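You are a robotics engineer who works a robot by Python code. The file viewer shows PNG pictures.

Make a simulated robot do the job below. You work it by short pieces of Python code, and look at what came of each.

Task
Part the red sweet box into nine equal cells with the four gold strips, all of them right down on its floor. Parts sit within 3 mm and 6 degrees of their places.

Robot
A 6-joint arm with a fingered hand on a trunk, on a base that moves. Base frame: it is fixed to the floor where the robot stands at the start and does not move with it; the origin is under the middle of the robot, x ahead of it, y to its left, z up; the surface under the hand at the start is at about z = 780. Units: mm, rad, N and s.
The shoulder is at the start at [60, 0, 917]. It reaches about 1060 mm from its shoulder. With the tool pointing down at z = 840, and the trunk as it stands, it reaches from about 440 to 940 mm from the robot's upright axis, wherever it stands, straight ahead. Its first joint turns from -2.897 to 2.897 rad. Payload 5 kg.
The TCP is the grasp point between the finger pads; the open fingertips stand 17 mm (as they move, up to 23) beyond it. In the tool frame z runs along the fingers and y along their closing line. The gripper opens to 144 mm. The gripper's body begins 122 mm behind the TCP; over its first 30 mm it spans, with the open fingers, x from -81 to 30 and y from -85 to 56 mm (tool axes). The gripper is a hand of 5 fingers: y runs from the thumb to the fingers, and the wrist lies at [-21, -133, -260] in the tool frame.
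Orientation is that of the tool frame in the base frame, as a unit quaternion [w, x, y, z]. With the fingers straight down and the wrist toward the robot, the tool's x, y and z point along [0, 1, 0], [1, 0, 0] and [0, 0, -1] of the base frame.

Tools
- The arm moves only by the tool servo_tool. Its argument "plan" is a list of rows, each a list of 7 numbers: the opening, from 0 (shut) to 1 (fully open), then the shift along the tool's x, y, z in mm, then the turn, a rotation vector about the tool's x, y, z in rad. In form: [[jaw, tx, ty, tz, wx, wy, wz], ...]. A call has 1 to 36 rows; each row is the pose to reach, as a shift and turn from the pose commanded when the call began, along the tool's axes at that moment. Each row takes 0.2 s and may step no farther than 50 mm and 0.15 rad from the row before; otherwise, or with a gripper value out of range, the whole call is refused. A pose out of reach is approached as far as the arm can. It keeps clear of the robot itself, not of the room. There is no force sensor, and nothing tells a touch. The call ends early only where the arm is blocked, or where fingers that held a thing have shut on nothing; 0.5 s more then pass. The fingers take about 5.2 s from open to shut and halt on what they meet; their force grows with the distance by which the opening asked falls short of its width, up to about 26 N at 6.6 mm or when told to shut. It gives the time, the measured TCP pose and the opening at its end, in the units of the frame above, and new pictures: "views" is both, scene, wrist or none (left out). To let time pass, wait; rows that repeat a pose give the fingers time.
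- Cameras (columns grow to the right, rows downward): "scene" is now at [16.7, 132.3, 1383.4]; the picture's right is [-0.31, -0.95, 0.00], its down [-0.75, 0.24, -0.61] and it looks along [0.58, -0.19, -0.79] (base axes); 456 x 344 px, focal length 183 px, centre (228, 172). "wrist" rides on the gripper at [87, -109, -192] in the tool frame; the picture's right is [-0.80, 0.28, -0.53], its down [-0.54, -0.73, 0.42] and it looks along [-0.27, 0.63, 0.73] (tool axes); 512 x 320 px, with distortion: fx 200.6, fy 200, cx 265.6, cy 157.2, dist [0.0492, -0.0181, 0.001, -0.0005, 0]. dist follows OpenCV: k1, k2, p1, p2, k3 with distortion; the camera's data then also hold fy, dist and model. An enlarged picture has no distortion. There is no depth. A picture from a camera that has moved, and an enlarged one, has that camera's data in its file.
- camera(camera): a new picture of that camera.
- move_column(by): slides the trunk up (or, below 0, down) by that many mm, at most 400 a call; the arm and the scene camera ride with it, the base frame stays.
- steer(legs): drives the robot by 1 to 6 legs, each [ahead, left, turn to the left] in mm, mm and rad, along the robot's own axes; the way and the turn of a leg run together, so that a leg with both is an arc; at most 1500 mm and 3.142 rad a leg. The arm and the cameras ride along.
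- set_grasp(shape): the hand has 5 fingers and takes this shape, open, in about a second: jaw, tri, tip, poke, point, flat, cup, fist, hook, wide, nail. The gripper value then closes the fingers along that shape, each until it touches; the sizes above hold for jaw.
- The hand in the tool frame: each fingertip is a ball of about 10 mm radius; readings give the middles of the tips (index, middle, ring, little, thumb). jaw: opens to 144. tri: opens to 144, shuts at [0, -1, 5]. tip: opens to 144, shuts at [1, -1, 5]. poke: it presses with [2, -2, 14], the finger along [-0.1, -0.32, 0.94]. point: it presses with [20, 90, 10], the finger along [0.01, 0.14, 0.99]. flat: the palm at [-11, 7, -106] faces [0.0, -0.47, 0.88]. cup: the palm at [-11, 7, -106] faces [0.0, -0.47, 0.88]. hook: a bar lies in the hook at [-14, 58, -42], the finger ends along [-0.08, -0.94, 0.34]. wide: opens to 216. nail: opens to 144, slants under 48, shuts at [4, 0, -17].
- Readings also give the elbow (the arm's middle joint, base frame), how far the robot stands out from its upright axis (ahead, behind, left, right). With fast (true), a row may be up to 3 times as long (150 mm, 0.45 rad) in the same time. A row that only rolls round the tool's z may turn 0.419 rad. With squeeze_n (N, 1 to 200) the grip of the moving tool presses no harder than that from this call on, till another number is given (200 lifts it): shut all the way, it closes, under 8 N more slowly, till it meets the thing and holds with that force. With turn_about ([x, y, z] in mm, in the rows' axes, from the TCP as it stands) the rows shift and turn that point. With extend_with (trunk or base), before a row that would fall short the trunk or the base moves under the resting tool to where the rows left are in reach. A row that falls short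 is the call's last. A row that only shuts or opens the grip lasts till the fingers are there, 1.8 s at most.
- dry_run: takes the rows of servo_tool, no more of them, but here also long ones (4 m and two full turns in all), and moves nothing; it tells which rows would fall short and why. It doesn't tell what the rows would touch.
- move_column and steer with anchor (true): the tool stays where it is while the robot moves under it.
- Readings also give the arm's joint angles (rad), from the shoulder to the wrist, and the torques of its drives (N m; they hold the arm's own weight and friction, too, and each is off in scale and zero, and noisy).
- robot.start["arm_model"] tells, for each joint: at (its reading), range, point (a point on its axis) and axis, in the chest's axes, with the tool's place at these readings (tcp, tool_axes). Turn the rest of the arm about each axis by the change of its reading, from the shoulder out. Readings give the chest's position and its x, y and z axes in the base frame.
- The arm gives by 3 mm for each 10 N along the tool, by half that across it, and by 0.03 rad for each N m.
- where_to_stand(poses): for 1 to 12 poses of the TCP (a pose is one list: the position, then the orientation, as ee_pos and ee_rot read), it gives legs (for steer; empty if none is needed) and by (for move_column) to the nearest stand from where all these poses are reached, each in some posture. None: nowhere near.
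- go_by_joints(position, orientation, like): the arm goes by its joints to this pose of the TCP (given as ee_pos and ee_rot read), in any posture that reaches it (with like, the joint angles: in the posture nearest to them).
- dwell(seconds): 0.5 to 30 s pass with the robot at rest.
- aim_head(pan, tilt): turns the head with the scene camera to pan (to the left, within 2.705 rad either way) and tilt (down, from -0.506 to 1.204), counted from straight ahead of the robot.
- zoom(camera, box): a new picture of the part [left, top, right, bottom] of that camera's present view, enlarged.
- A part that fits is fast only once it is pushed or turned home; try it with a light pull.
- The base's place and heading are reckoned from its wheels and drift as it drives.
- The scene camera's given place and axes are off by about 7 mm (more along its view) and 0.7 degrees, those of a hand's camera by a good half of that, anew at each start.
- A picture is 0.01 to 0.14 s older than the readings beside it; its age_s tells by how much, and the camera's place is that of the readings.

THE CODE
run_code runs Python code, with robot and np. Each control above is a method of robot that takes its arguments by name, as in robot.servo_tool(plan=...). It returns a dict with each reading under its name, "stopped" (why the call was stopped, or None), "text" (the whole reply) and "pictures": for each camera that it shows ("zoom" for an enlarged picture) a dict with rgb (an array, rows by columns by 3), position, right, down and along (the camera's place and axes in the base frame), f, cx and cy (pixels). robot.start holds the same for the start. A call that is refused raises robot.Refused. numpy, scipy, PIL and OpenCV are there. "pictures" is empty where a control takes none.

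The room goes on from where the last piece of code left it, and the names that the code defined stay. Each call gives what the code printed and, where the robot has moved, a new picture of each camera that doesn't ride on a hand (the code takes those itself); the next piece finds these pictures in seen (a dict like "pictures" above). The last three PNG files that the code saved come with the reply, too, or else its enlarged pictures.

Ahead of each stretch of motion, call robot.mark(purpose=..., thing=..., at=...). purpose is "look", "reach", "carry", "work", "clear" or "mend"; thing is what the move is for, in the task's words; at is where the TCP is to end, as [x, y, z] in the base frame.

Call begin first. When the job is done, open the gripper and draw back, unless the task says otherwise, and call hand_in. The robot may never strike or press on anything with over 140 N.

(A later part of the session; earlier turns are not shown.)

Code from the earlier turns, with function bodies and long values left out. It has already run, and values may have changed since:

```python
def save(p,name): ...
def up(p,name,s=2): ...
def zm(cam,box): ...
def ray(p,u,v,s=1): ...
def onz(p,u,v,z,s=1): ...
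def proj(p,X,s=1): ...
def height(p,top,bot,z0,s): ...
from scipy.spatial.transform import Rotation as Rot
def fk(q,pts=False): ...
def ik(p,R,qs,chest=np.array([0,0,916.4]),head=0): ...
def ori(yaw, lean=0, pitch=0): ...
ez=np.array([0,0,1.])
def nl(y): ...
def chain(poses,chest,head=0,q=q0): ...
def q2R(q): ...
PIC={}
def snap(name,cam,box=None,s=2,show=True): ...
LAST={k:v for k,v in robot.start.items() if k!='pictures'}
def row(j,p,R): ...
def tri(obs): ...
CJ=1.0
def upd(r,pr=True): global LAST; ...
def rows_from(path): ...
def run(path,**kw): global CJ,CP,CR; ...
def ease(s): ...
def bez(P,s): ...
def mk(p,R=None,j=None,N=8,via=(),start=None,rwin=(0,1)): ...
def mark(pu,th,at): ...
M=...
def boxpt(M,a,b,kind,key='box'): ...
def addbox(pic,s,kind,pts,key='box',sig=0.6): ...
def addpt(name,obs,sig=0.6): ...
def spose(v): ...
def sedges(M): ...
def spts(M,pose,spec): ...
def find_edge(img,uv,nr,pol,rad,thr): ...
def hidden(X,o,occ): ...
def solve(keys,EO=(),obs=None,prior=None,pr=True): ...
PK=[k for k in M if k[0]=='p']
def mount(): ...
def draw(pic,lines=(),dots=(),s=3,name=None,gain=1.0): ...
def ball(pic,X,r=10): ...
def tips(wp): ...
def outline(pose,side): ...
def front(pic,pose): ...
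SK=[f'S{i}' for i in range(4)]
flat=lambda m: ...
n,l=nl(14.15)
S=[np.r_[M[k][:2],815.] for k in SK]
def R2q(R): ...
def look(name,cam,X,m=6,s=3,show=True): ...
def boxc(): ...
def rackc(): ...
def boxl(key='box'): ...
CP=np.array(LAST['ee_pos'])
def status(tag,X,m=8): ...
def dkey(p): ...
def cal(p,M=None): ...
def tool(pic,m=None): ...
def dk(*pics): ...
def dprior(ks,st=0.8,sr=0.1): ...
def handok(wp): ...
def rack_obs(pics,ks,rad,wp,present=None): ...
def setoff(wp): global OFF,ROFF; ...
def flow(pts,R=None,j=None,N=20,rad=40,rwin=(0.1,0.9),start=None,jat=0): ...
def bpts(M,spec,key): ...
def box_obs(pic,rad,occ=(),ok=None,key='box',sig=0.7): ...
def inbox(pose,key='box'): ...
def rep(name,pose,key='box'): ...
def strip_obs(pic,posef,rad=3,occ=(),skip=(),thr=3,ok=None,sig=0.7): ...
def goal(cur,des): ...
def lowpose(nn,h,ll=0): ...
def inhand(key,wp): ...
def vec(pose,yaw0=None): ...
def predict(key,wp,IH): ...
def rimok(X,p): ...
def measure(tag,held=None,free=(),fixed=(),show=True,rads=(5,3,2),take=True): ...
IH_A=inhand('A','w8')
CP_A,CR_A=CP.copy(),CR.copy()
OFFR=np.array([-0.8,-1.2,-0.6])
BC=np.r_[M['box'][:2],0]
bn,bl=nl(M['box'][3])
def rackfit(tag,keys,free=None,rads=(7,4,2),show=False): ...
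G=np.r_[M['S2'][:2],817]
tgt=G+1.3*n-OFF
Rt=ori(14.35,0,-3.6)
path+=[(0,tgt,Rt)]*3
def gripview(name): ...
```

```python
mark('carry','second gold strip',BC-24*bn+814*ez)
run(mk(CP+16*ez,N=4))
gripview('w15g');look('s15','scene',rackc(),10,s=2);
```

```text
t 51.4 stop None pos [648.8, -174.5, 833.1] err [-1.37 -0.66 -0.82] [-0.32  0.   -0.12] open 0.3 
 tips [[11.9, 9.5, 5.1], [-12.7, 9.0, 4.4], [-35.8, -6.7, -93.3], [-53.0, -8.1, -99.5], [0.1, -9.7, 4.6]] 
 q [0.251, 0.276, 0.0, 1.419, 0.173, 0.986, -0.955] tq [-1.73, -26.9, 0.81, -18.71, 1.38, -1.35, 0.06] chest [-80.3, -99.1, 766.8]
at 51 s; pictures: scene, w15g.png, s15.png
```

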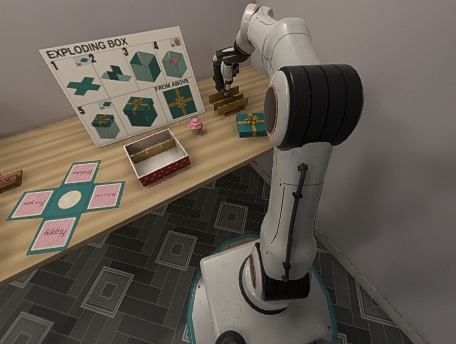

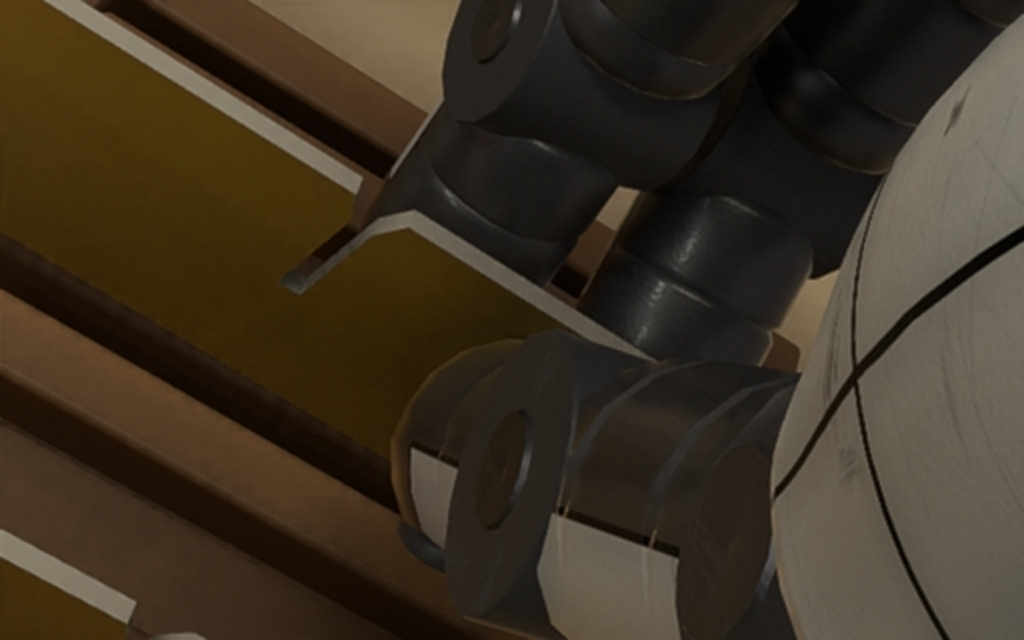

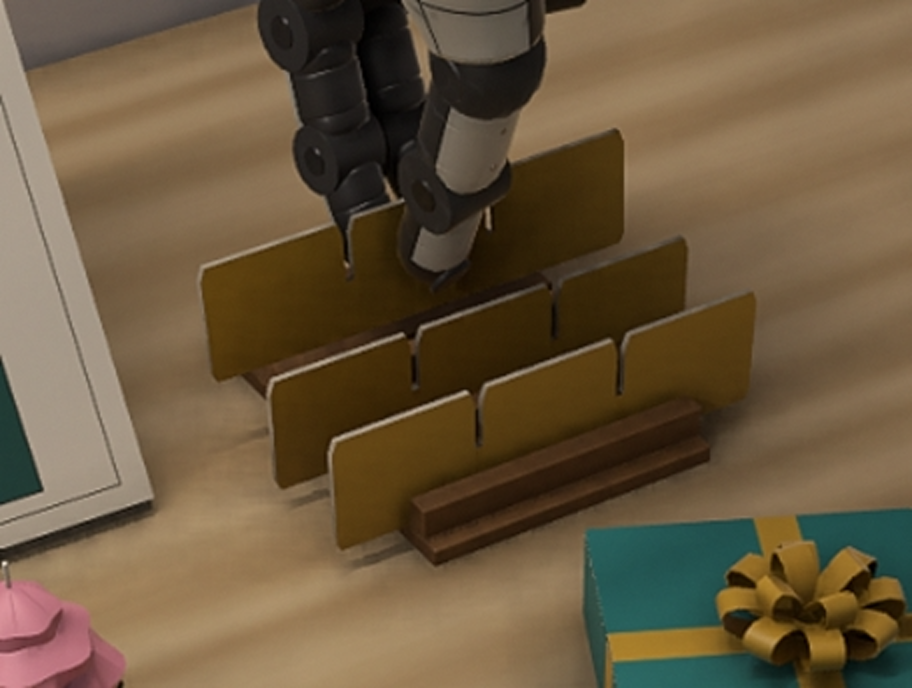

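```python
tgt=CP_A-50.5*bn+48*ez+0.8*bl
run(flow([CP+64*ez,CP+64*ez-110*n,tgt+34*ez,tgt],CR_A,N=22,rad=[40,80,30],rwin=(0.3,0.9)))
IH=(IH_A[0]+[0,1,-0.3],IH_A[1]);M['B']=M['A']+np.r_[-50*bn+49*ez,0,0,0]
measure('16','B',[],['A'])
```

```text
t 56.7 stop None pos [370.5, 124.8, 861.0] err [-0.48 -1.64 -2.71] [-0.14 -0.36  0.04] open 0.0 
 tips [[11.9, 9.5, 5.1], [-13.2, 7.2, 5.5], [-35.7, -5.7, -91.9], [-53.0, -8.1, -99.5], [0.1, -9.7, 4.6]] 
 q [-0.571, -0.429, 0.0, 2.077, -0.522, 0.963, 0.155] tq [-1.03, -11.17, 1.38, -18.58, -0.45, -2.47, -0.07] chest [-81.3, -99.7, 766.5]
box [394.71 131.29 823.9   16.29] moved [ 0.19 -0.6  -0.   -0.02] rms 0.44 [49, 49, 83]
B bottom mid (n,l,h) [-27.63   0.06  48.6 ] top mid [-25.84   0.49  84.66] dir deg [ 1.52 88.3  -0.77] tilt deg [2.85 0.69]
OFF [-1.86 -0.97 -2.13] [-0.19 -0.42  0.19]
in hand [-1.25 -1.39 13.35] change [-1.13 -0.12 -0.59] [ 2.04 -0.55  0.96]
at 57 s; pictures: scene, s16.png, w16.png, w16z.png
```

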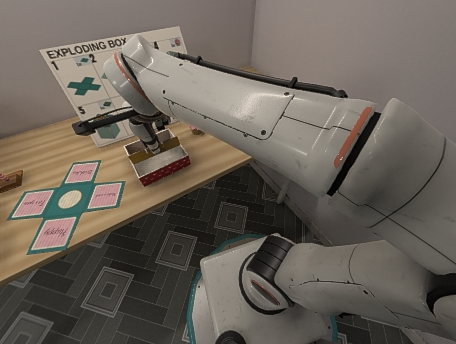

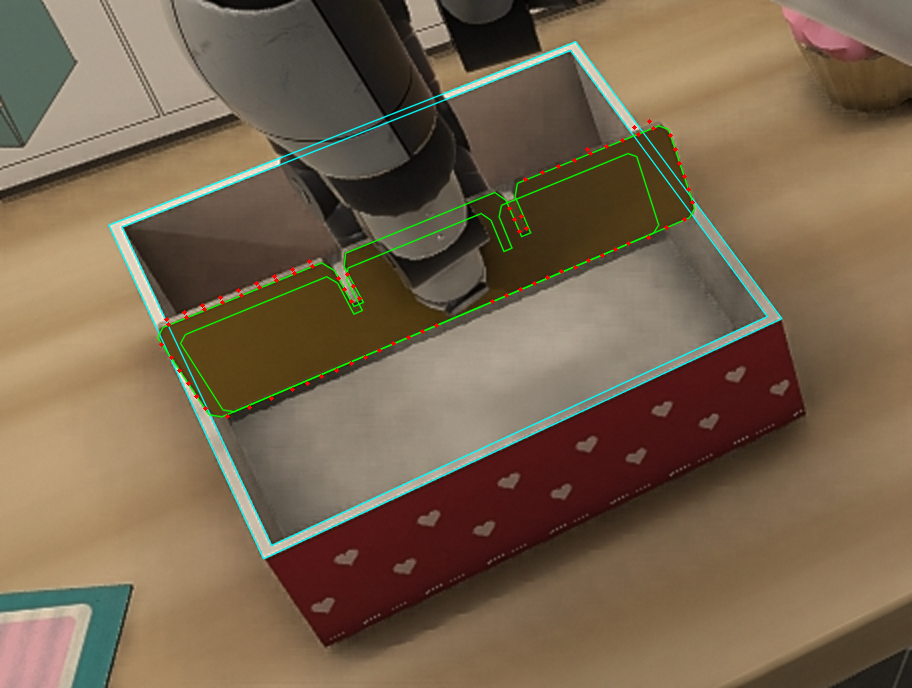

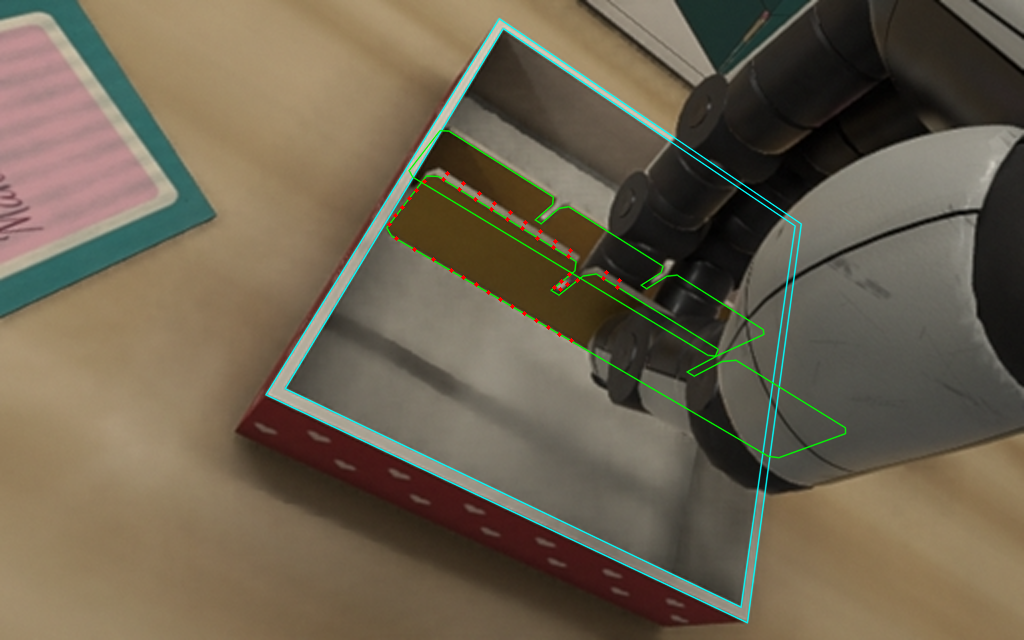

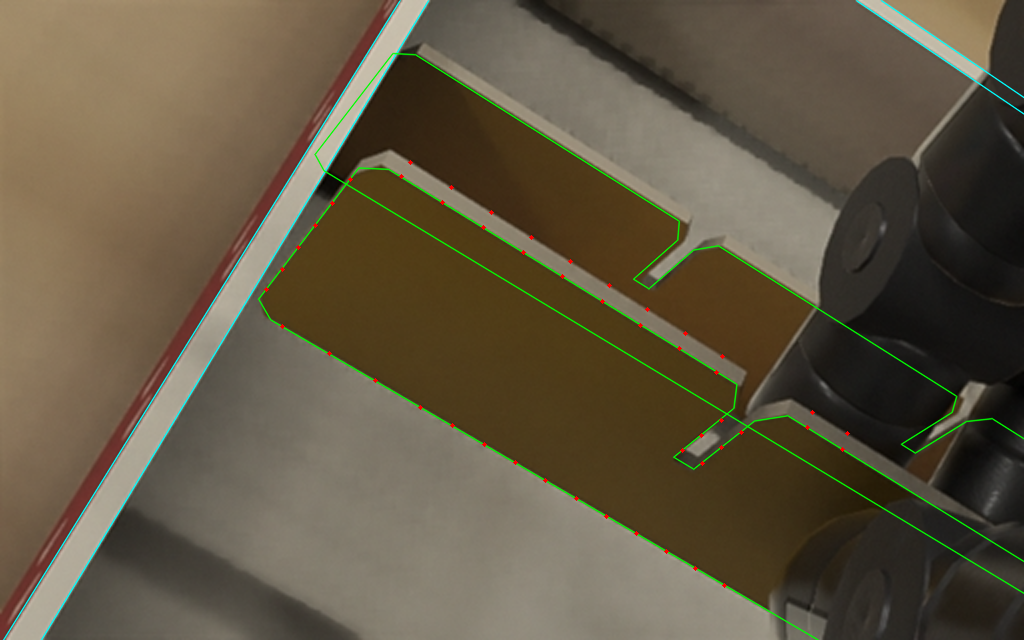

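```python
IH=inhand('B','w16')
cur=spose(M['B']+[0,0,0,0.4,-0.4,-0.35])
p1,R1=goal(cur,lowpose(-25,44.5,-0.1));p2,R2=goal(cur,lowpose(-25,3.5,-0.4))
path=mk(p1,R1,N=4);path+=mk(p2,R2,N=16,start=path[-1])
run(path)
measure('17','B',['A'])
```

```text
t 58.2 stop None pos [373.0, 125.1, 857.9] err [ 0.81 -0.93 39.21] [-0.21  0.06  0.11] open 0.0 
 tips [[11.9, 9.5, 5.1], [-13.5, 8.9, 5.1], [-35.7, -5.7, -91.9], [-53.0, -8.1, -99.5], [-0.9, -10.1, 4.3]] 
 q [-0.557, -0.459, 0.0, 2.124, -0.483, 0.881, 0.155] tq [-1.34, -10.43, 1.53, -19.23, -0.32, -2.36, 0.01] chest [-81.4, -99.7, 766.5]
box [394.57 131.99 823.9   16.31] moved [-0.15  0.7  -0.    0.02] rms 0.39 [49, 48, 82, 23, 23, 0]
B bottom mid (n,l,h) [-24.14  -0.36  44.33] top mid [-24.41  -0.65  80.44] dir deg [-0.41 89.38  0.47] tilt deg [-0.43 -0.47]
A bottom mid (n,l,h) [25.22  0.2  -0.1 ] top mid [25.49 -0.33 36.  ] dir deg [-0.1  89.15  0.84] tilt deg [ 0.43 -0.84]
OFF [-1.46 -0.38 38.49] [-0.17 -0.03  0.25]
in hand [-1.23 -1.03 13.2 ] change [ 0.03  0.37 -0.15] [-0.85  0.5  -0.8 ]
at 58 s; pictures: scene, s17.png, w17.png, w17z.png
```

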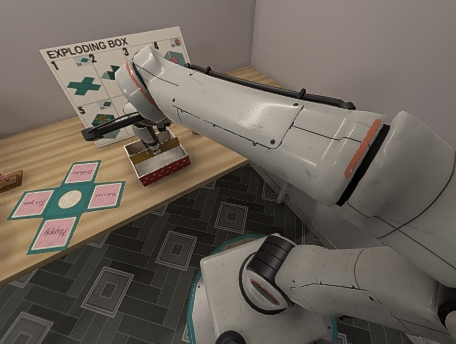

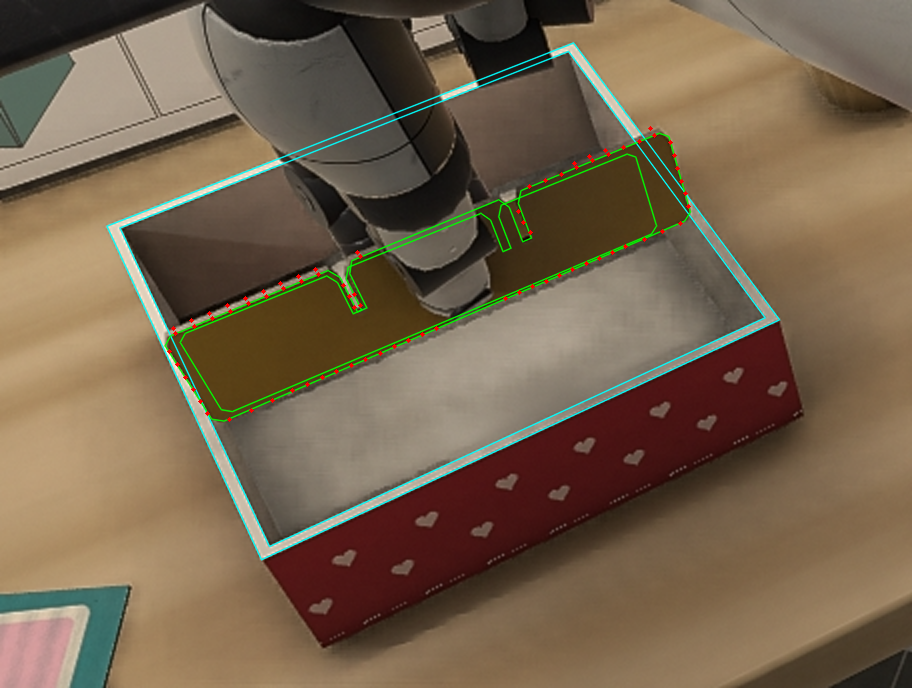

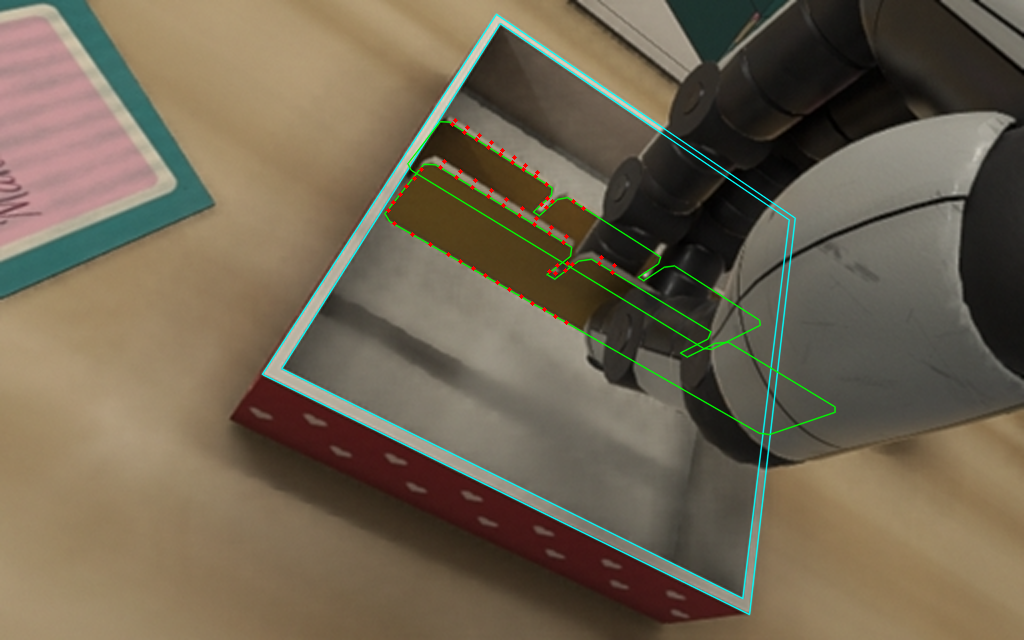

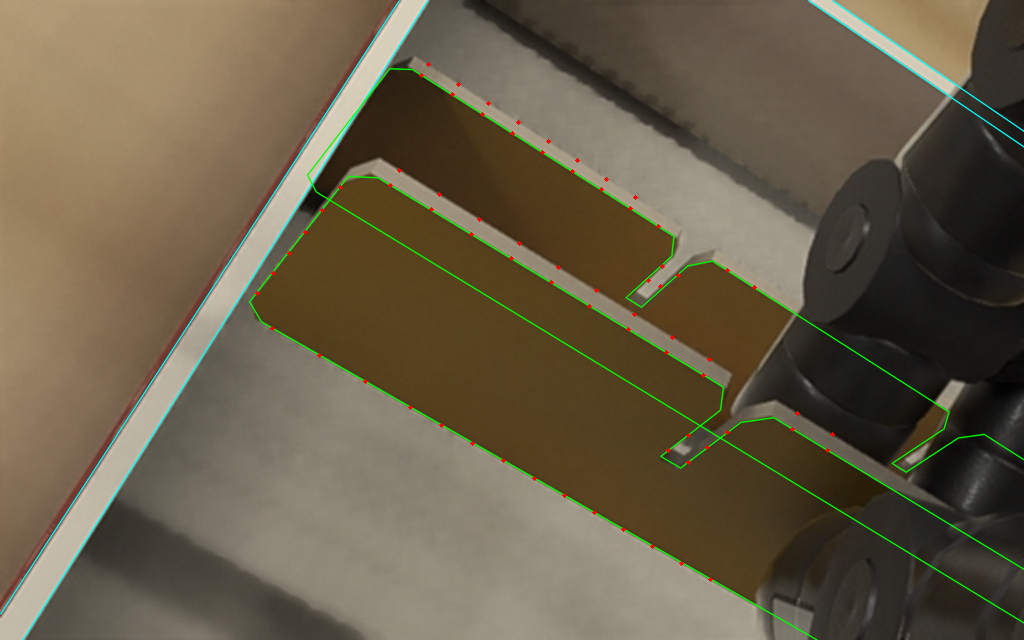

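```python
print(LAST['text']);print(LAST.keys())
print([ (i+1,x[1]) for i,x in enumerate(path[:8])])
CP,CR=path[4][1].copy(),path[4][2]
print(robot.dry_run(plan=[row(0,CP-d*ez,CR) for d in(2,5,10,20,30,45)])['text'])
for sh in([-20,0],[-30,0],[0,-30],[-20,-30],[0,-50],[0,-70]):
    t=robot.dry_run(plan=[row(0,CP-d*ez-np.r_[sh,0],CR) for d in(0,20,45)])['text'];print(sh,t.split('\n')[0])
for dz in(-50,50):
    t=robot.dry_run(plan=[row(0,CP-(d+dz)*ez,CR) for d in(0,20,45)])['text'];print(dz,t.split('\n')[0])
```

```text
clock: 58.2
ee_pos: [373.0, 125.1, 857.9]
ee_rot: [0.028, 0.595, 0.802, 0.046]
opening: 0.0
shape: tri
fingertips: [[11.9, 9.5, 5.1], [-13.5, 8.9, 5.1], [-35.7, -5.7, -91.9], [-53.0, -8.1, -99.5], [-0.9, -10.1, 4.3]]
joint angles: [-0.557, -0.459, 0.0, 2.124, -0.483, 0.881, 0.155]
joint torques: [-1.34, -10.43, 1.53, -19.23, -0.32, -2.36, 0.01]
elbow: [-123.8, -163.0, 1105.2]
out of reach, approached as far as the arm can: row 7 (row 7: the arm would meet the robot's body; short by 3.0 mm and 0.0 rad)
joints allow a turn about the tool's z of: [2.443, 0.0]
trunk travel left (down, up): [-176.0, 414.0]
robot x, y, heading: [-78.5, -96.3, -0.001]
stands out: [520.0, 319.0, 319.0, 319.0]
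chest position: [-81.4, -99.7, 766.5]
chest axes: [[1.0, 0.0029, -0.0001], [-0.0029, 1.0, -0.0007], [0.0001, 0.0007, 1.0]]
head pan, tilt: [-0.311, 0.913]
dict_keys(['stopped', 'text', 'clock', 'ee_pos', 'ee_rot', 'opening', 'shape', 'fingertips', 'joint angles', 'joint torques', 'elbow', 'out of reach, approached as far as the arm can', "joints allow a turn about the tool's z of", 'trunk travel left (down, up)', 'robot x, y, heading', 'stands out', 'chest position', 'chest axes', 'head pan, tilt'])
[(1, array([371.14, 126.42, 863.12])), (2, array([371.54, 126.38, 861.7 ])), (3, array([371.94, 126.33, 860.28])), (4, array([372.1 , 126.31, 859.69])), (5, array([372.1 , 126.31, 859.29])), (6, array([372.11, 126.3 , 858.13])), (7, array([372.11, 126.29, 856.23])), (8, array([372.11, 126.27, 853.68]))]
every row is in reach
fingertips at the last pose, as now bent (base frame): [[378.0, 139.0, 808.0], [385.0, 115.0, 808.0], [368.0, 85.0, 904.0], [370.0, 68.0, 911.0], [364.0, 121.0, 807.0]]
[-20, 0] every row is in reach
[-30, 0] every row is in reach
[0, -30] every row is in reach
[-20, -30] every row is in reach
[0, -50] every row is in reach
[0, -70] every row is in reach
-50 every row is in reach
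50 every row is in reach
at 58 s; pictures: scene
```

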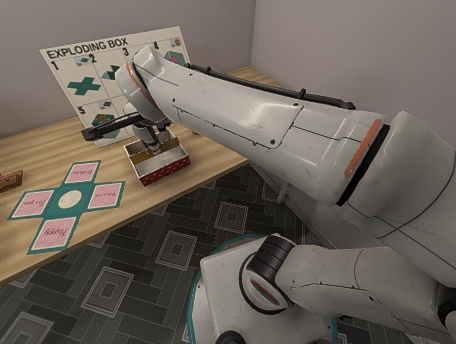

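```python
def dry(path): return robot.dry_run(plan=rows_from(path))['text'].split('\n')[0]
print(dry(mk(CP-41*ez,N=16)))
print(dry(mk(CP-41*ez,N=8)))
for d in(-5,-10,-20,-40,-60): print('n',d,dry([(0,CP+d*bn,CR)]))
for d in(-20,20): print('l',d,dry([(0,CP+d*bl,CR)]))
for ax in 'xyz':
    for a_ in(-8,-2,2,8): print(ax,a_,dry([(0,CP,CR@Rot.from_euler(ax,a_,degrees=True).as_matrix())]))
```

```text
every row is in reach
every row is in reach
n -5 would fall short: row 1 (row 1: the arm would meet the robot's body; short by 5.0 mm and 0.0 rad; the last pose is in reach with the trunk moved by -100.0 mm; with extend_with the robot looks for a place from which the rows are in reach)
n -10 would fall short: row 1 (row 1: the arm would meet the robot's body; short by 10.0 mm and 0.0 rad; the last pose is in reach with the trunk moved by 100.0 mm; with extend_with the robot looks for a place from which the rows are in reach)
n -20 would fall short: row 1 (row 1: the arm would meet the robot's body; short by 20.0 mm and 0.0 rad; the last pose is in reach with the trunk moved by -150.0 mm; with extend_with the robot looks for a place from which the rows are in reach)
n -40 would fall short: row 1 (row 1: the arm would meet the robot's body; short by 40.0 mm and 0.0 rad; the last pose is in reach with the trunk moved by 150.0 mm; with extend_with the robot looks for a place from which the rows are in reach)
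n -60 would fall short: row 1 (row 1: the arm would meet the robot's body; short by 60.0 mm and 0.0 rad; no clear posture reaches the last pose from here; it does with the base 100.0 mm ahead and 0.0 to the left; it does with the tool turned by [-0.07, 0.244, 0.0] rad about the base axes; with extend_with the robot looks for a place from which the rows are in reach)
l -20 would fall short: row 1 (row 1: the arm would meet the robot's body; short by 20.0 mm and 0.0 rad; the last pose is in reach with the trunk moved by 100.0 mm; with extend_with the robot looks for a place from which the rows are in reach)
l 20 every row is in reach
x -8 would fall short: row 1 (row 1: the arm would meet the robot's body; short by 0.0 mm and 0.14 rad; the last pose is in reach with the trunk moved by 150.0 mm; with extend_with the robot looks for a place from which the rows are in reach)
x -2 every row is in reach
x 2 every row is in reach
x 8 every row is in reach
y -8 every row is in reach
y -2 every row is in reach
y 2 every row is in reach
y 8 would fall short: row 1 (row 1: the arm would meet the robot's body; short by 0.0 mm and 0.14 rad; the last pose is in reach with the trunk moved by 100.0 mm; with extend_with the robot looks for a place from which the rows are in reach)
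z -8 would fall short: row 1 (row 1: the arm would meet the robot's body; short by 0.0 mm and 0.14 rad; the last pose is in reach with the trunk moved by -100.0 mm; with extend_with the robot looks for a place from which the rows are in reach)
z -2 every row is in reach
z 2 every row is in reach
z 8 every row is in reach
at 58 s; pictures: scene
```

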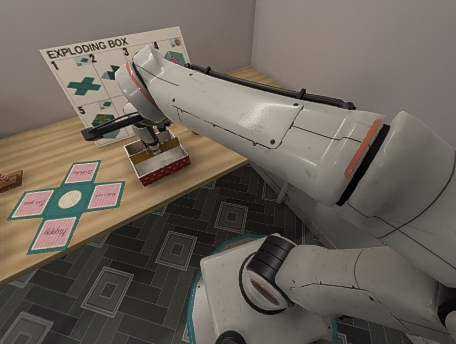

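```python
for h in(-10,0,3,6,10,20,30,45):
    out=[]
    for d in(-1,-2,-3,-4,-6,-9,-13,-20):
        t=dry([(0,CP+30*bn-h*ez,CR),(0,CP+d*bn-h*ez,CR)]);out.append((d,'ok' if t.startswith('every') else 'X'))
    print(h,out)
```

```text
-10 [(-1, 'ok'), (-2, 'ok'), (-3, 'ok'), (-4, 'X'), (-6, 'X'), (-9, 'X'), (-13, 'X'), (-20, 'X')]
0 [(-1, 'ok'), (-2, 'ok'), (-3, 'ok'), (-4, 'X'), (-6, 'X'), (-9, 'X'), (-13, 'X'), (-20, 'X')]
3 [(-1, 'ok'), (-2, 'ok'), (-3, 'ok'), (-4, 'X'), (-6, 'X'), (-9, 'X'), (-13, 'X'), (-20, 'X')]
6 [(-1, 'ok'), (-2, 'ok'), (-3, 'ok'), (-4, 'X'), (-6, 'X'), (-9, 'X'), (-13, 'X'), (-20, 'X')]
10 [(-1, 'ok'), (-2, 'ok'), (-3, 'ok'), (-4, 'X'), (-6, 'X'), (-9, 'X'), (-13, 'X'), (-20, 'X')]
20 [(-1, 'ok'), (-2, 'ok'), (-3, 'ok'), (-4, 'X'), (-6, 'X'), (-9, 'X'), (-13, 'X'), (-20, 'X')]
30 [(-1, 'ok'), (-2, 'ok'), (-3, 'ok'), (-4, 'ok'), (-6, 'X'), (-9, 'X'), (-13, 'X'), (-20, 'X')]
45 [(-1, 'ok'), (-2, 'ok'), (-3, 'ok'), (-4, 'ok'), (-6, 'X'), (-9, 'X'), (-13, 'X'), (-20, 'X')]
at 58 s; pictures: scene
```

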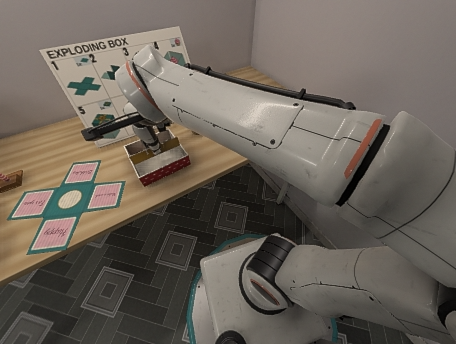

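```python
sh=np.array([-15,-25,0.])
print([ (d,dry([(0,CP+30*bn-sh,CR),(0,CP+d*bn-sh,CR),(0,CP+d*bn-sh-45*ez,CR)])[:12]) for d in(-10,-15,-20,-25)])
t=dry([(0,p-sh,R) for p,R in [(S[1]+100*ez,ori(14.2)),(S[1]-55*l,ori(14.2,-30,-5)),(S[1]+95*ez+30*l,ori(14.2,68,-5)),(S[1]+170*ez,ori(14.2)),(S[1]+46*ez-25*l,ori(14.2,-78,-5)),(S[1]+150*ez,ori(14.2)),(BC+810*ez+25*bl,ori(106.3,14,-5)),(BC+810*ez-25*bl,ori(106.3,14,-5))]]);print(t)
def run(path,**kw):
    global CP,CR,CJ
    r=robot.servo_tool(plan=rows_from(path),**kw)
    CJ,CP,CR=path[-1][0],np.array(path[-1][1],float),path[-1][2]
    bad=r['stopped'] or any('out of reach' in k for k in r)
    if bad:
        print('STOPPED',r['text']);CP=np.array(r['ee_pos']);CR=q2R(r['ee_rot'])
    upd(r)
    if bad: raise RuntimeError('move ended early')
    return r
assert t.startswith('every')
mark('mend','second gold strip',CP+10*ez+2*bn)
run(mk(CP+10*ez+2*bn,N=3))
r=robot.steer(legs=[[-15,-25,0]],anchor=True);upd(r)
measure('18','B',[],['A'])
```

```text
[(-10, 'every row is'), (-15, 'every row is'), (-20, 'every row is'), (-25, 'every row is')]
every row is in reach
t 59.2 stop None pos [373.9, 125.1, 868.2] err [-0.12 -1.77 -1.09] [-0.18 -0.1   0.2 ] open 0.0 
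 tips [[11.9, 9.5, 5.1], [-13.5, 8.9, 5.1], [-35.7, -5.7, -91.9], [-53.0, -8.1, -99.5], [-0.9, -10.1, 4.3]] 
 q [-0.553, -0.452, 0.0, 2.094, -0.483, 0.906, 0.138] tq [-0.25, -9.55, 1.29, -19.05, -0.28, -2.45, 0.0] chest [-81.4, -99.8, 766.5]
t 60.5 stop None pos [375.1, 126.9, 867.8] err [ 1.08  0.03 -1.49] [-0.11 -0.01  0.2 ] open 0.0 
 tips [[11.9, 9.5, 5.1], [-13.5, 8.9, 5.1], [-35.7, -5.7, -91.9], [-53.0, -8.1, -99.5], [-0.9, -10.1, 4.3]] 
 q [-0.597, -0.374, 0.0, 2.035, -0.525, 0.899, 0.206] tq [-1.58, -12.52, 1.64, -18.17, -0.42, -2.55, 0.08] chest [-96.2, -122.7, 766.7]
box [394.54 131.8  823.9   16.28] moved [-0.02 -0.19 -0.   -0.03] rms 0.43 [47, 47, 67]
B bottom mid (n,l,h) [-21.38   0.6   54.55] top mid [-21.64   0.4   90.66] dir deg [-0.37 89.51  0.33] tilt deg [-0.42 -0.33]
OFF [-0.8   0.41 -2.09] [-0.14 -0.12  0.28]
in hand [-1.24 -1.17 12.99] change [ 0.02  0.22 -0.36] [-0.88  0.43 -0.77]
at 61 s; pictures: scene, s18.png, w18.png, w18z.png
```

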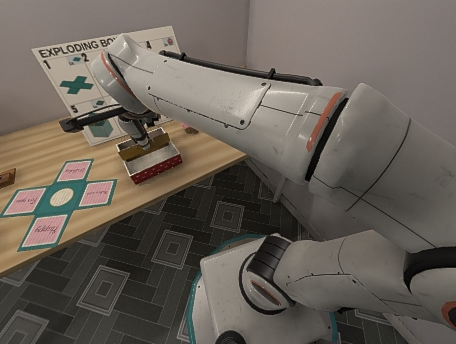

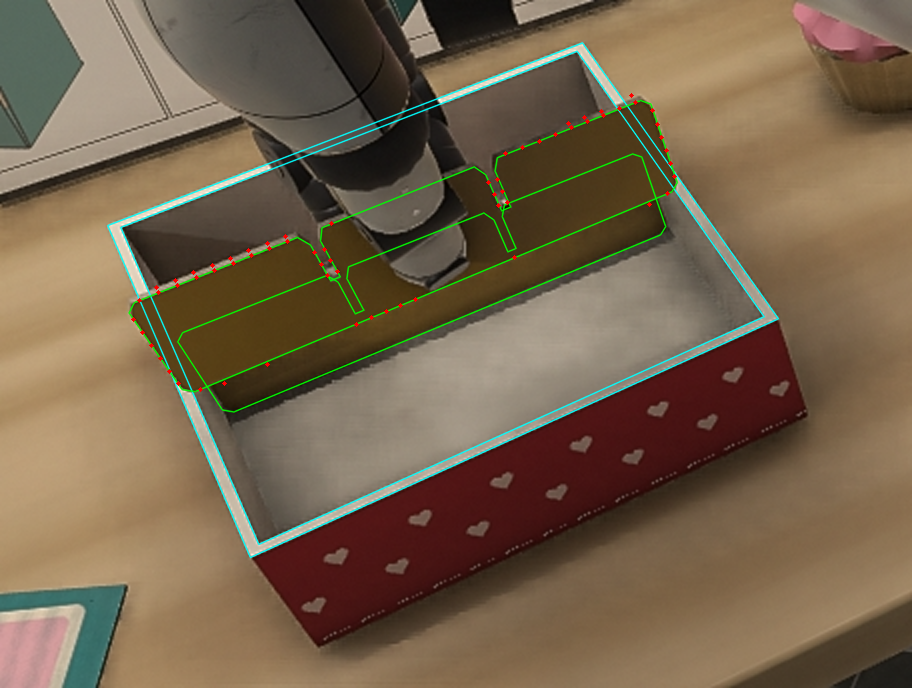

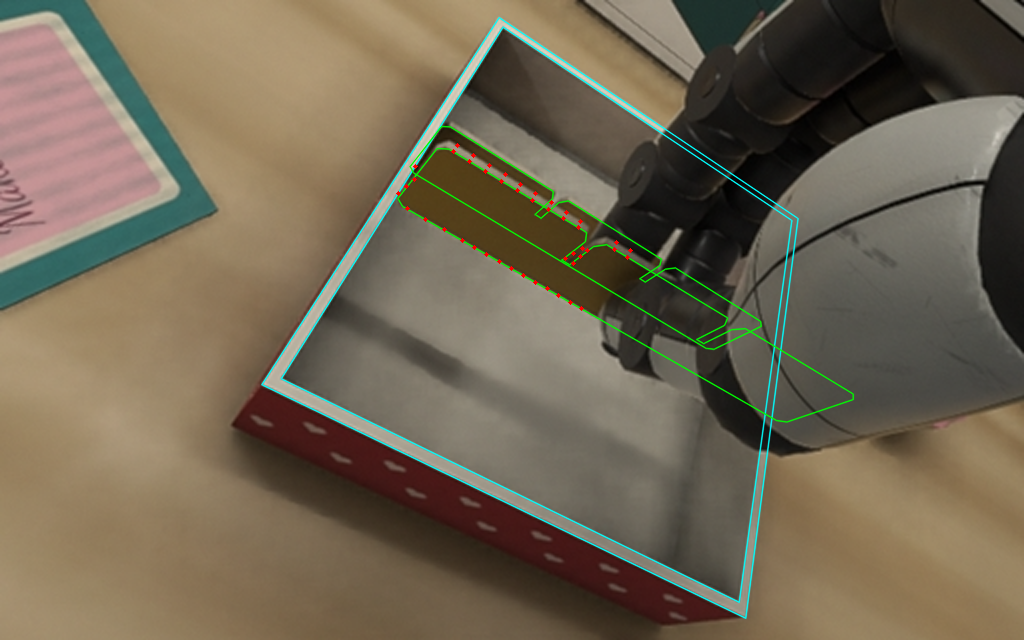

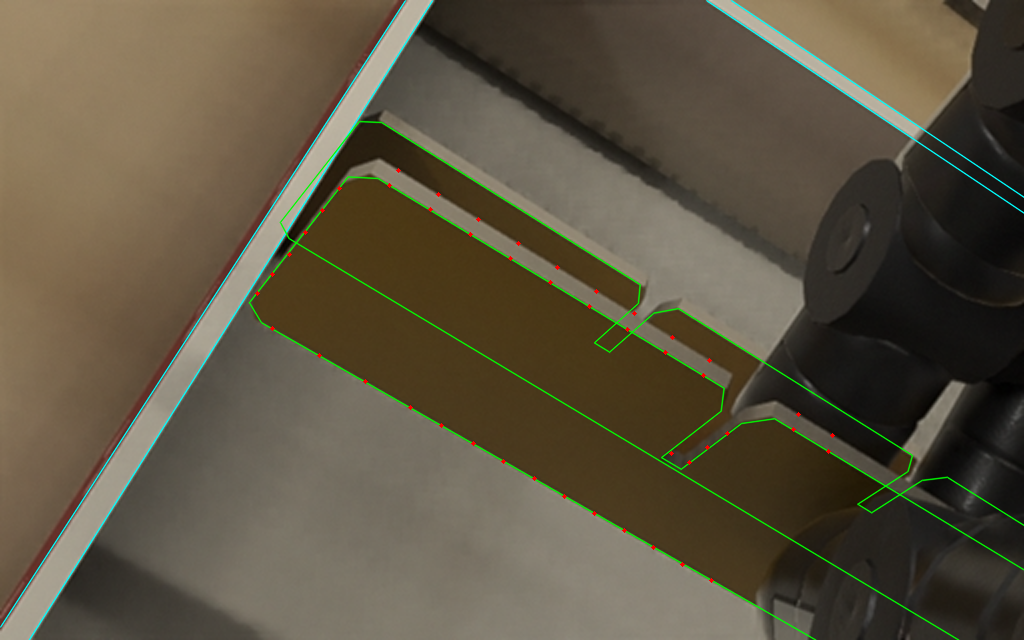

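```python
IH=inhand('B','w18')
cur=spose(M['B']+[0,0,0,0.2,-0.4,0])
p1,R1=goal(cur,lowpose(-25,45,-0.1));p2,R2=goal(cur,lowpose(-25,3.5,-0.3))
mark('carry','second gold strip',p2-3.5*ez)
path=mk(p1,R1,N=5);path+=mk(p2,R2,N=15,start=path[-1])
print(dry(path));run(path)
measure('19','B',['A'])
```

```text
every row is in reach
t 64.9 stop None pos [371.6, 125.1, 816.5] err [ 0.51 -0.17 -1.68] [-0.13 -0.1  -0.04] open 0.0 
 tips [[11.9, 9.5, 5.1], [-13.5, 8.9, 5.1], [-35.7, -5.7, -91.9], [-53.0, -8.1, -99.5], [-0.9, -10.1, 4.3]] 
 q [-0.602, -0.365, 0.0, 2.147, -0.543, 0.785, 0.304] tq [-0.65, -13.14, 1.4, -17.77, -0.43, -2.36, 0.06] chest [-96.2, -122.7, 766.7]
box [394.82 131.22 823.9   16.33] moved [ 0.28 -0.58  0.    0.05] rms 0.54 [43, 43, 87, 36, 21, 39]
B bottom mid (n,l,h) [-25.47  -0.33   3.32] top mid [-25.14  -0.25  39.43] dir deg [-0.01 89.88 -0.12] tilt deg [0.52 0.12]
A bottom mid (n,l,h) [25.39 -0.33 -0.36] top mid [25.89 -0.56 35.75] dir deg [ 0.1  89.62  0.37] tilt deg [ 0.79 -0.37]
OFF [-0.67 -0.38 -2.35] [-0.16 -0.07  0.01]
in hand [-1.1  -1.28 12.84] change [ 0.14 -0.12 -0.15] [ 0.15 -0.14  0.01]
at 65 s; pictures: scene, s19.png, w19.png, w19z.png
```

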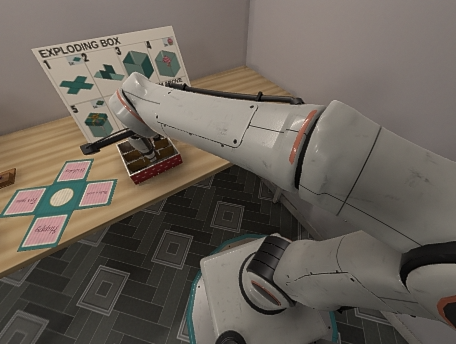

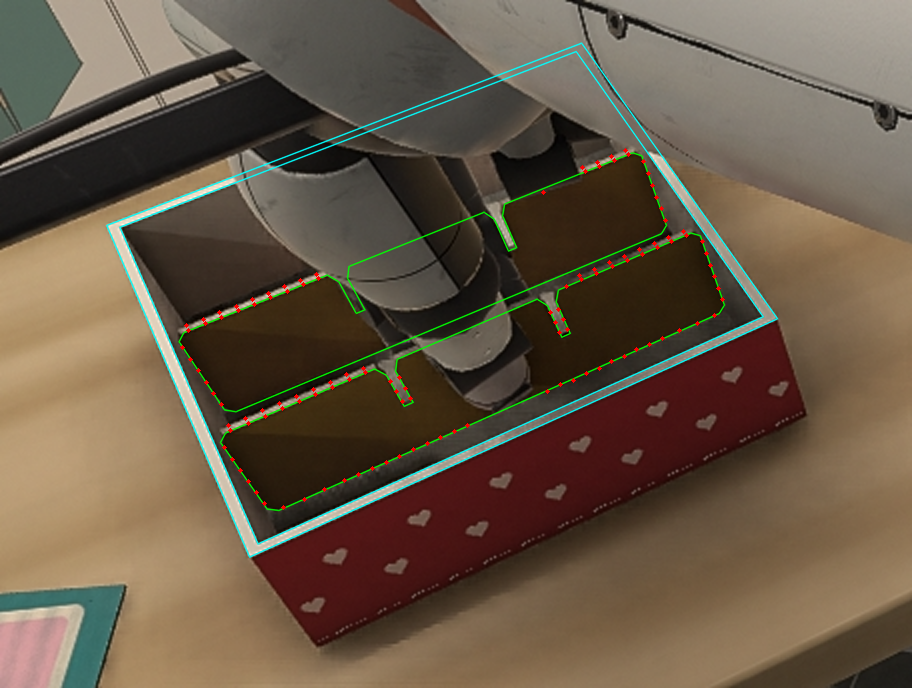

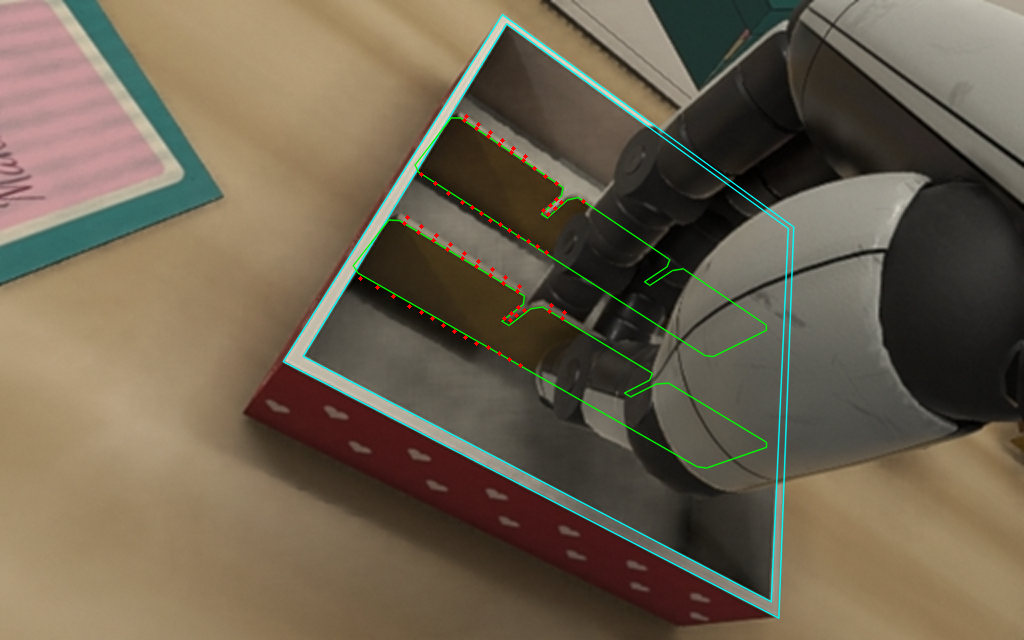

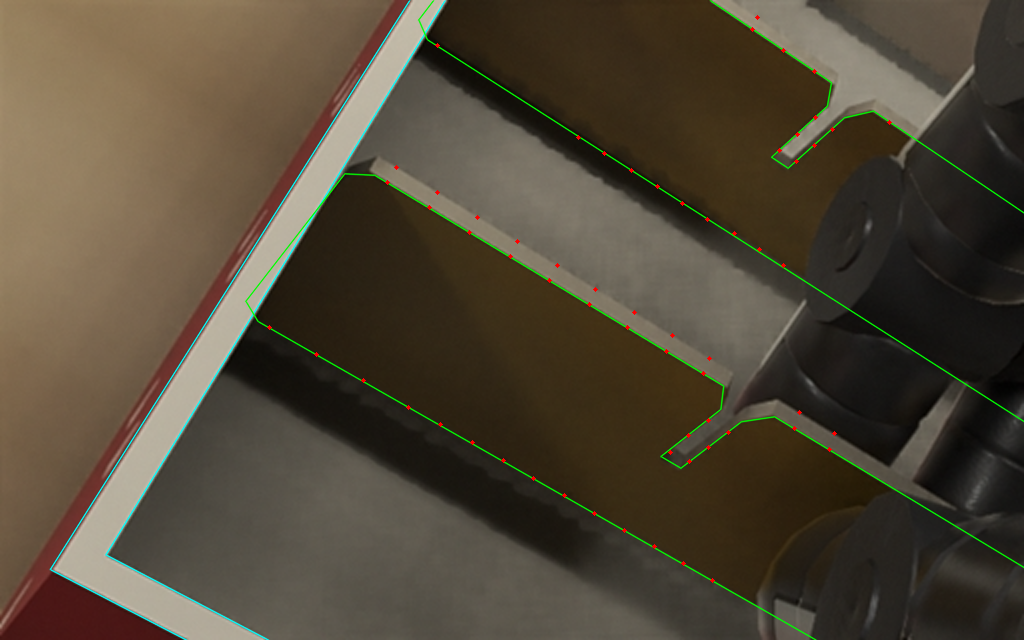

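```python
IH=inhand('B','w19')
run(mk(CP+0.6*bn-3.7*ez,N=4))
measure('20','B',['A'],show=False)
c,R=inbox(spose(M['B']))
if abs(np.degrees(R[0,2])-0.5)<1.2 and c[2]<18.8 and abs(c[0]+24.8)<0.9:
    mark('clear','second gold strip',CP+60*ez)
    run([(0.095,CP,CR)])
    measure('21',None,['B','A'],show=False)
    for k in('w21z','s21'): draw(k,[(front(k,spose(M[j])),(0,255,0)) for j in 'AB'],s=2,gain=1.4)
```

```text
t 66.0 stop None pos [371.5, 124.9, 814.0] err [-0.16 -0.54 -0.48] [-0.13 -0.1  -0.04] open 0.0 
 tips [[11.9, 9.5, 5.1], [-13.5, 8.9, 5.1], [-35.7, -5.7, -91.9], [-53.0, -8.1, -99.5], [-0.9, -10.1, 4.3]] 
 q [-0.6, -0.36, 0.0, 2.152, -0.543, 0.773, 0.311] tq [-0.61, -11.75, 1.42, -17.15, -0.47, -2.08, -0.06] chest [-96.3, -122.7, 766.7]
box [394.52 131.2  823.9   16.26] moved [-0.31 -0.02  0.   -0.06] rms 0.72 [43, 43, 84, 36, 24, 58]
B bottom mid (n,l,h) [-24.07  -0.31  -0.1 ] top mid [-23.58  -0.34  36.  ] dir deg [-0.29 89.71  0.05] tilt deg [ 0.77 -0.04]
A bottom mid (n,l,h) [25.49 -0.26 -0.34] top mid [25.95 -0.59 35.77] dir deg [-0.19 89.44  0.53] tilt deg [ 0.73 -0.53]
OFF [-0.41 -0.3  -1.92] [-0.17 -0.11  0.05]
in hand [-1.03 -0.99 13.02] change [0.07 0.29 0.18] [ 0.26  0.23 -0.25]
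at 66 s; pictures: scene, 291_zoom.png, 293_zoom.png, 295_zoom.png
```

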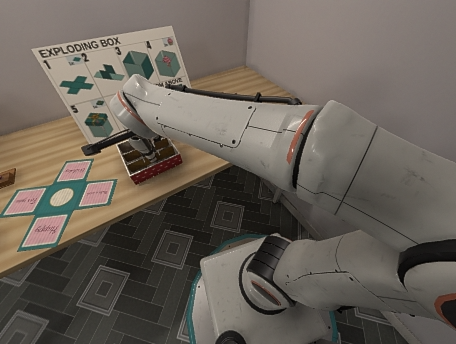

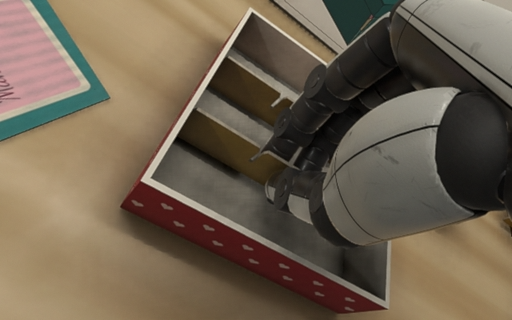

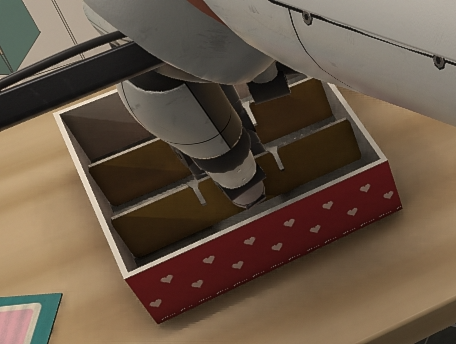

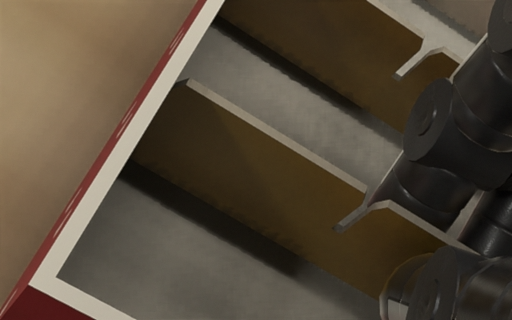

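```python
IH_B=inhand('B','w20');print('cmd',CP,np.degrees(Rot.from_matrix(ori(16.3).T@CR).as_rotvec()))
mark('clear','second gold strip',CP+60*ez)
run([(0.095,CP,CR)])
measure('21',None,['B','A'],show=False)
for k in('w21z','s21'): draw(k,[(front(k,spose(M[j])),(0,255,0)) for j in 'AB'],s=2,gain=1.4)
# wall and lid
for k,q,s_ in [('s13',(1060,22),3)]:
    X=onz(cal(PIC[k]),*q,780,s_)-S[0];print('table corner',X@n,X@l)
for q in [(831,789),(836,1000)]:
    for z in(805,815): X=onz(cal(PIC['s13']),*q,z,3)-S[0];print('lid',z,X@n,X@l)
print(height(cal(PIC['s2rack']),(1004,800),(982,916),780,3))
for q in [(975,660),(1366,985)]:
    for z in(0,80): X=onz(cal(PIC['s2']),*q,z,3)-S[0];print('wall',z,X@n,X@l)
for q in [(975,695),(1366,1025)]:
    X=onz(cal(PIC['s2']),*q,0,3)-S[0];print('wall foot',X@n,X@l)
```

```text
cmd [371.66 125.44 814.48] [-5.12  0.17 -0.11]
t 67.5 stop None pos [372.3, 124.1, 812.2] err [ 0.64 -1.34 -2.28] [-0.13 -0.1  -0.04] open 15.0 
 tips [[12.3, 16.4, 5.3], [-12.7, 17.2, 7.3], [-35.5, -8.6, -83.1], [-51.0, -12.8, -87.8], [0.4, -18.3, 4.5]] 
 q [-0.6, -0.36, 0.0, 2.154, -0.543, 0.771, 0.311] tq [-1.61, -12.28, 1.52, -18.52, -0.48, -2.3, 0.0] chest [-96.2, -122.7, 766.7]
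box [394.22 131.93 823.9   16.31] moved [-0.3   0.73  0.    0.04] rms 0.63 [51, 51, 84, 38, 22, 32]
B bottom mid (n,l,h) [-23.94  -0.25   0.35] top mid [-16.9   -0.24  35.77] dir deg [ 0.06 89.94 -0.03] tilt deg [11.24  0.02]
A bottom mid (n,l,h) [25.63 -0.15 -0.8 ] top mid [26.12 -0.62 35.3 ] dir deg [-0.03 89.26  0.74] tilt deg [ 0.78 -0.73]
OFF [-0.74  0.17 -2.88] [-0.16 -0.03  0.  ]
table corner 317.84136856251234 -324.0016243326394
lid 805 -54.18115551042355 23.011470605725243
lid 815 -65.99374699620634 31.14946442967903
lid 805 -123.38566401913842 67.45283283577949
lid 815 -133.60642551130778 74.56859422315823
(array([ 515.26, -184.45,  780.  ]), array([ 515.35, -184.31,  807.07]))
wall 0 -379.4957905761902 -395.9924515298855
wall 80 -385.00669951483553 -341.19131145630934
wall 0 -1128.3051073412828 -489.18379869081565
wall 80 -1085.493454243683 -428.3687849198878
wall foot -435.9385032189419 -328.94384530284503
wall foot -1150.8647329601101 -430.4410646696012
at 67 s; pictures: scene, w21z.png, s21.png
```

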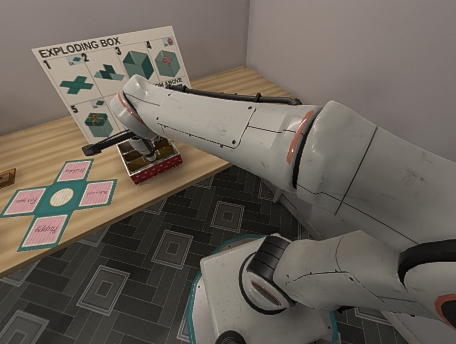

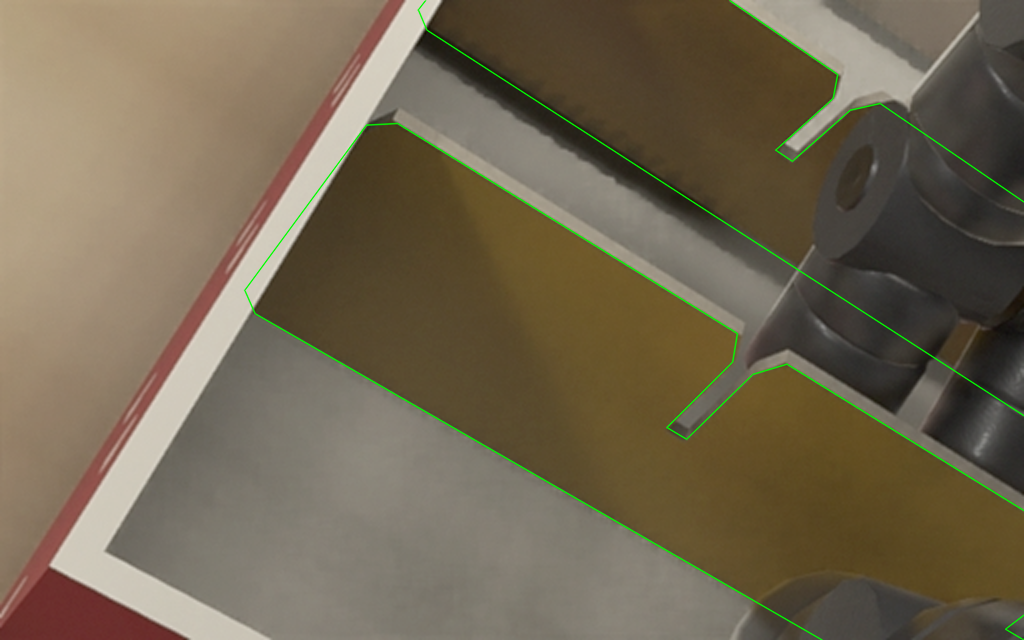

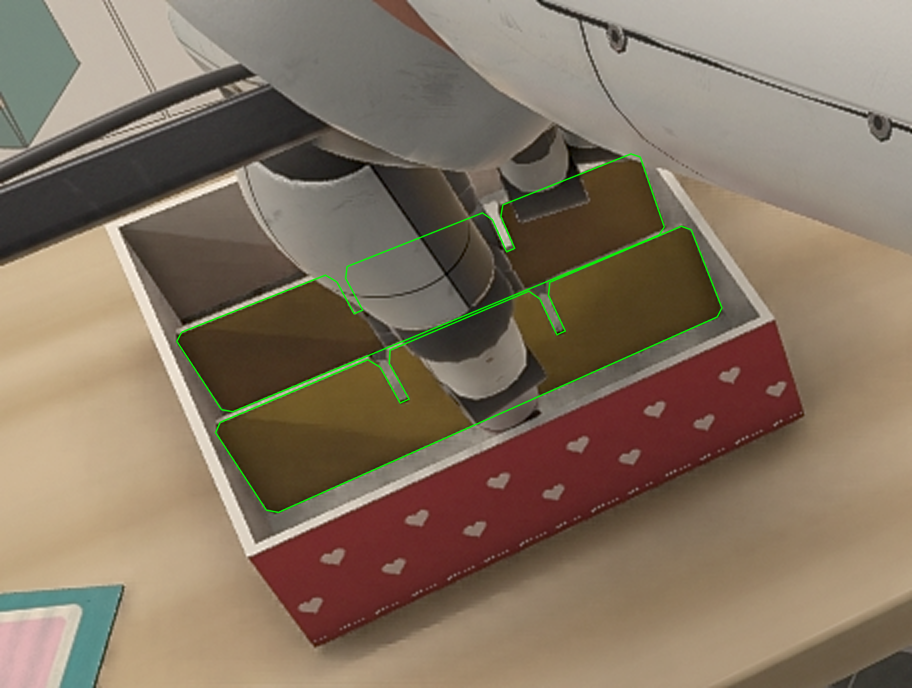

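```python
mark('mend','second gold strip',CP)
run([(0.025,CP,CR)]*3,squeeze_n=3)
M['B']=vec(lowpose(-24,0,-0.3))
measure('22',None,['B','A'],show=False)
for k in('w22z','s22'): draw(k,[(front(k,spose(M[j])),(0,255,0)) for j in 'AB'],s=2,gain=1.4)
```

```text
t 69.0 stop None pos [372.3, 124.1, 812.2] err [ 0.64 -1.34 -2.28] [-0.13 -0.1  -0.04] open 7.6 
 tips [[11.7, 12.8, 4.9], [-11.9, 9.8, 4.4], [-34.7, -9.6, -84.9], [-51.0, -8.8, -94.4], [-0.4, -10.9, 3.3]] 
 q [-0.6, -0.36, 0.0, 2.154, -0.543, 0.771, 0.311] tq [-1.15, -11.9, 1.49, -18.44, -0.49, -2.33, 0.12] chest [-96.2, -122.7, 766.7]
box [394.27 132.06 823.9   16.31] moved [0.05 0.12 0.   0.  ] rms 0.76 [44, 44, 80, 37, 24, 46]
B bottom mid (n,l,h) [-23.74  -0.21  -0.5 ] top mid [-22.69  -0.48  35.59] dir deg [ 5.88 84.12  0.24] tilt deg [ 1.68 -0.42]
A bottom mid (n,l,h) [25.59 -0.23 -0.6 ] top mid [26.11 -0.55 35.5 ] dir deg [-0.01 89.5   0.5 ] tilt deg [ 0.82 -0.5 ]
OFF [-0.79  0.36 -2.71] [-0.13 -0.02  0.01]
at 69 s; pictures: scene, w22z.png, s22.png
```

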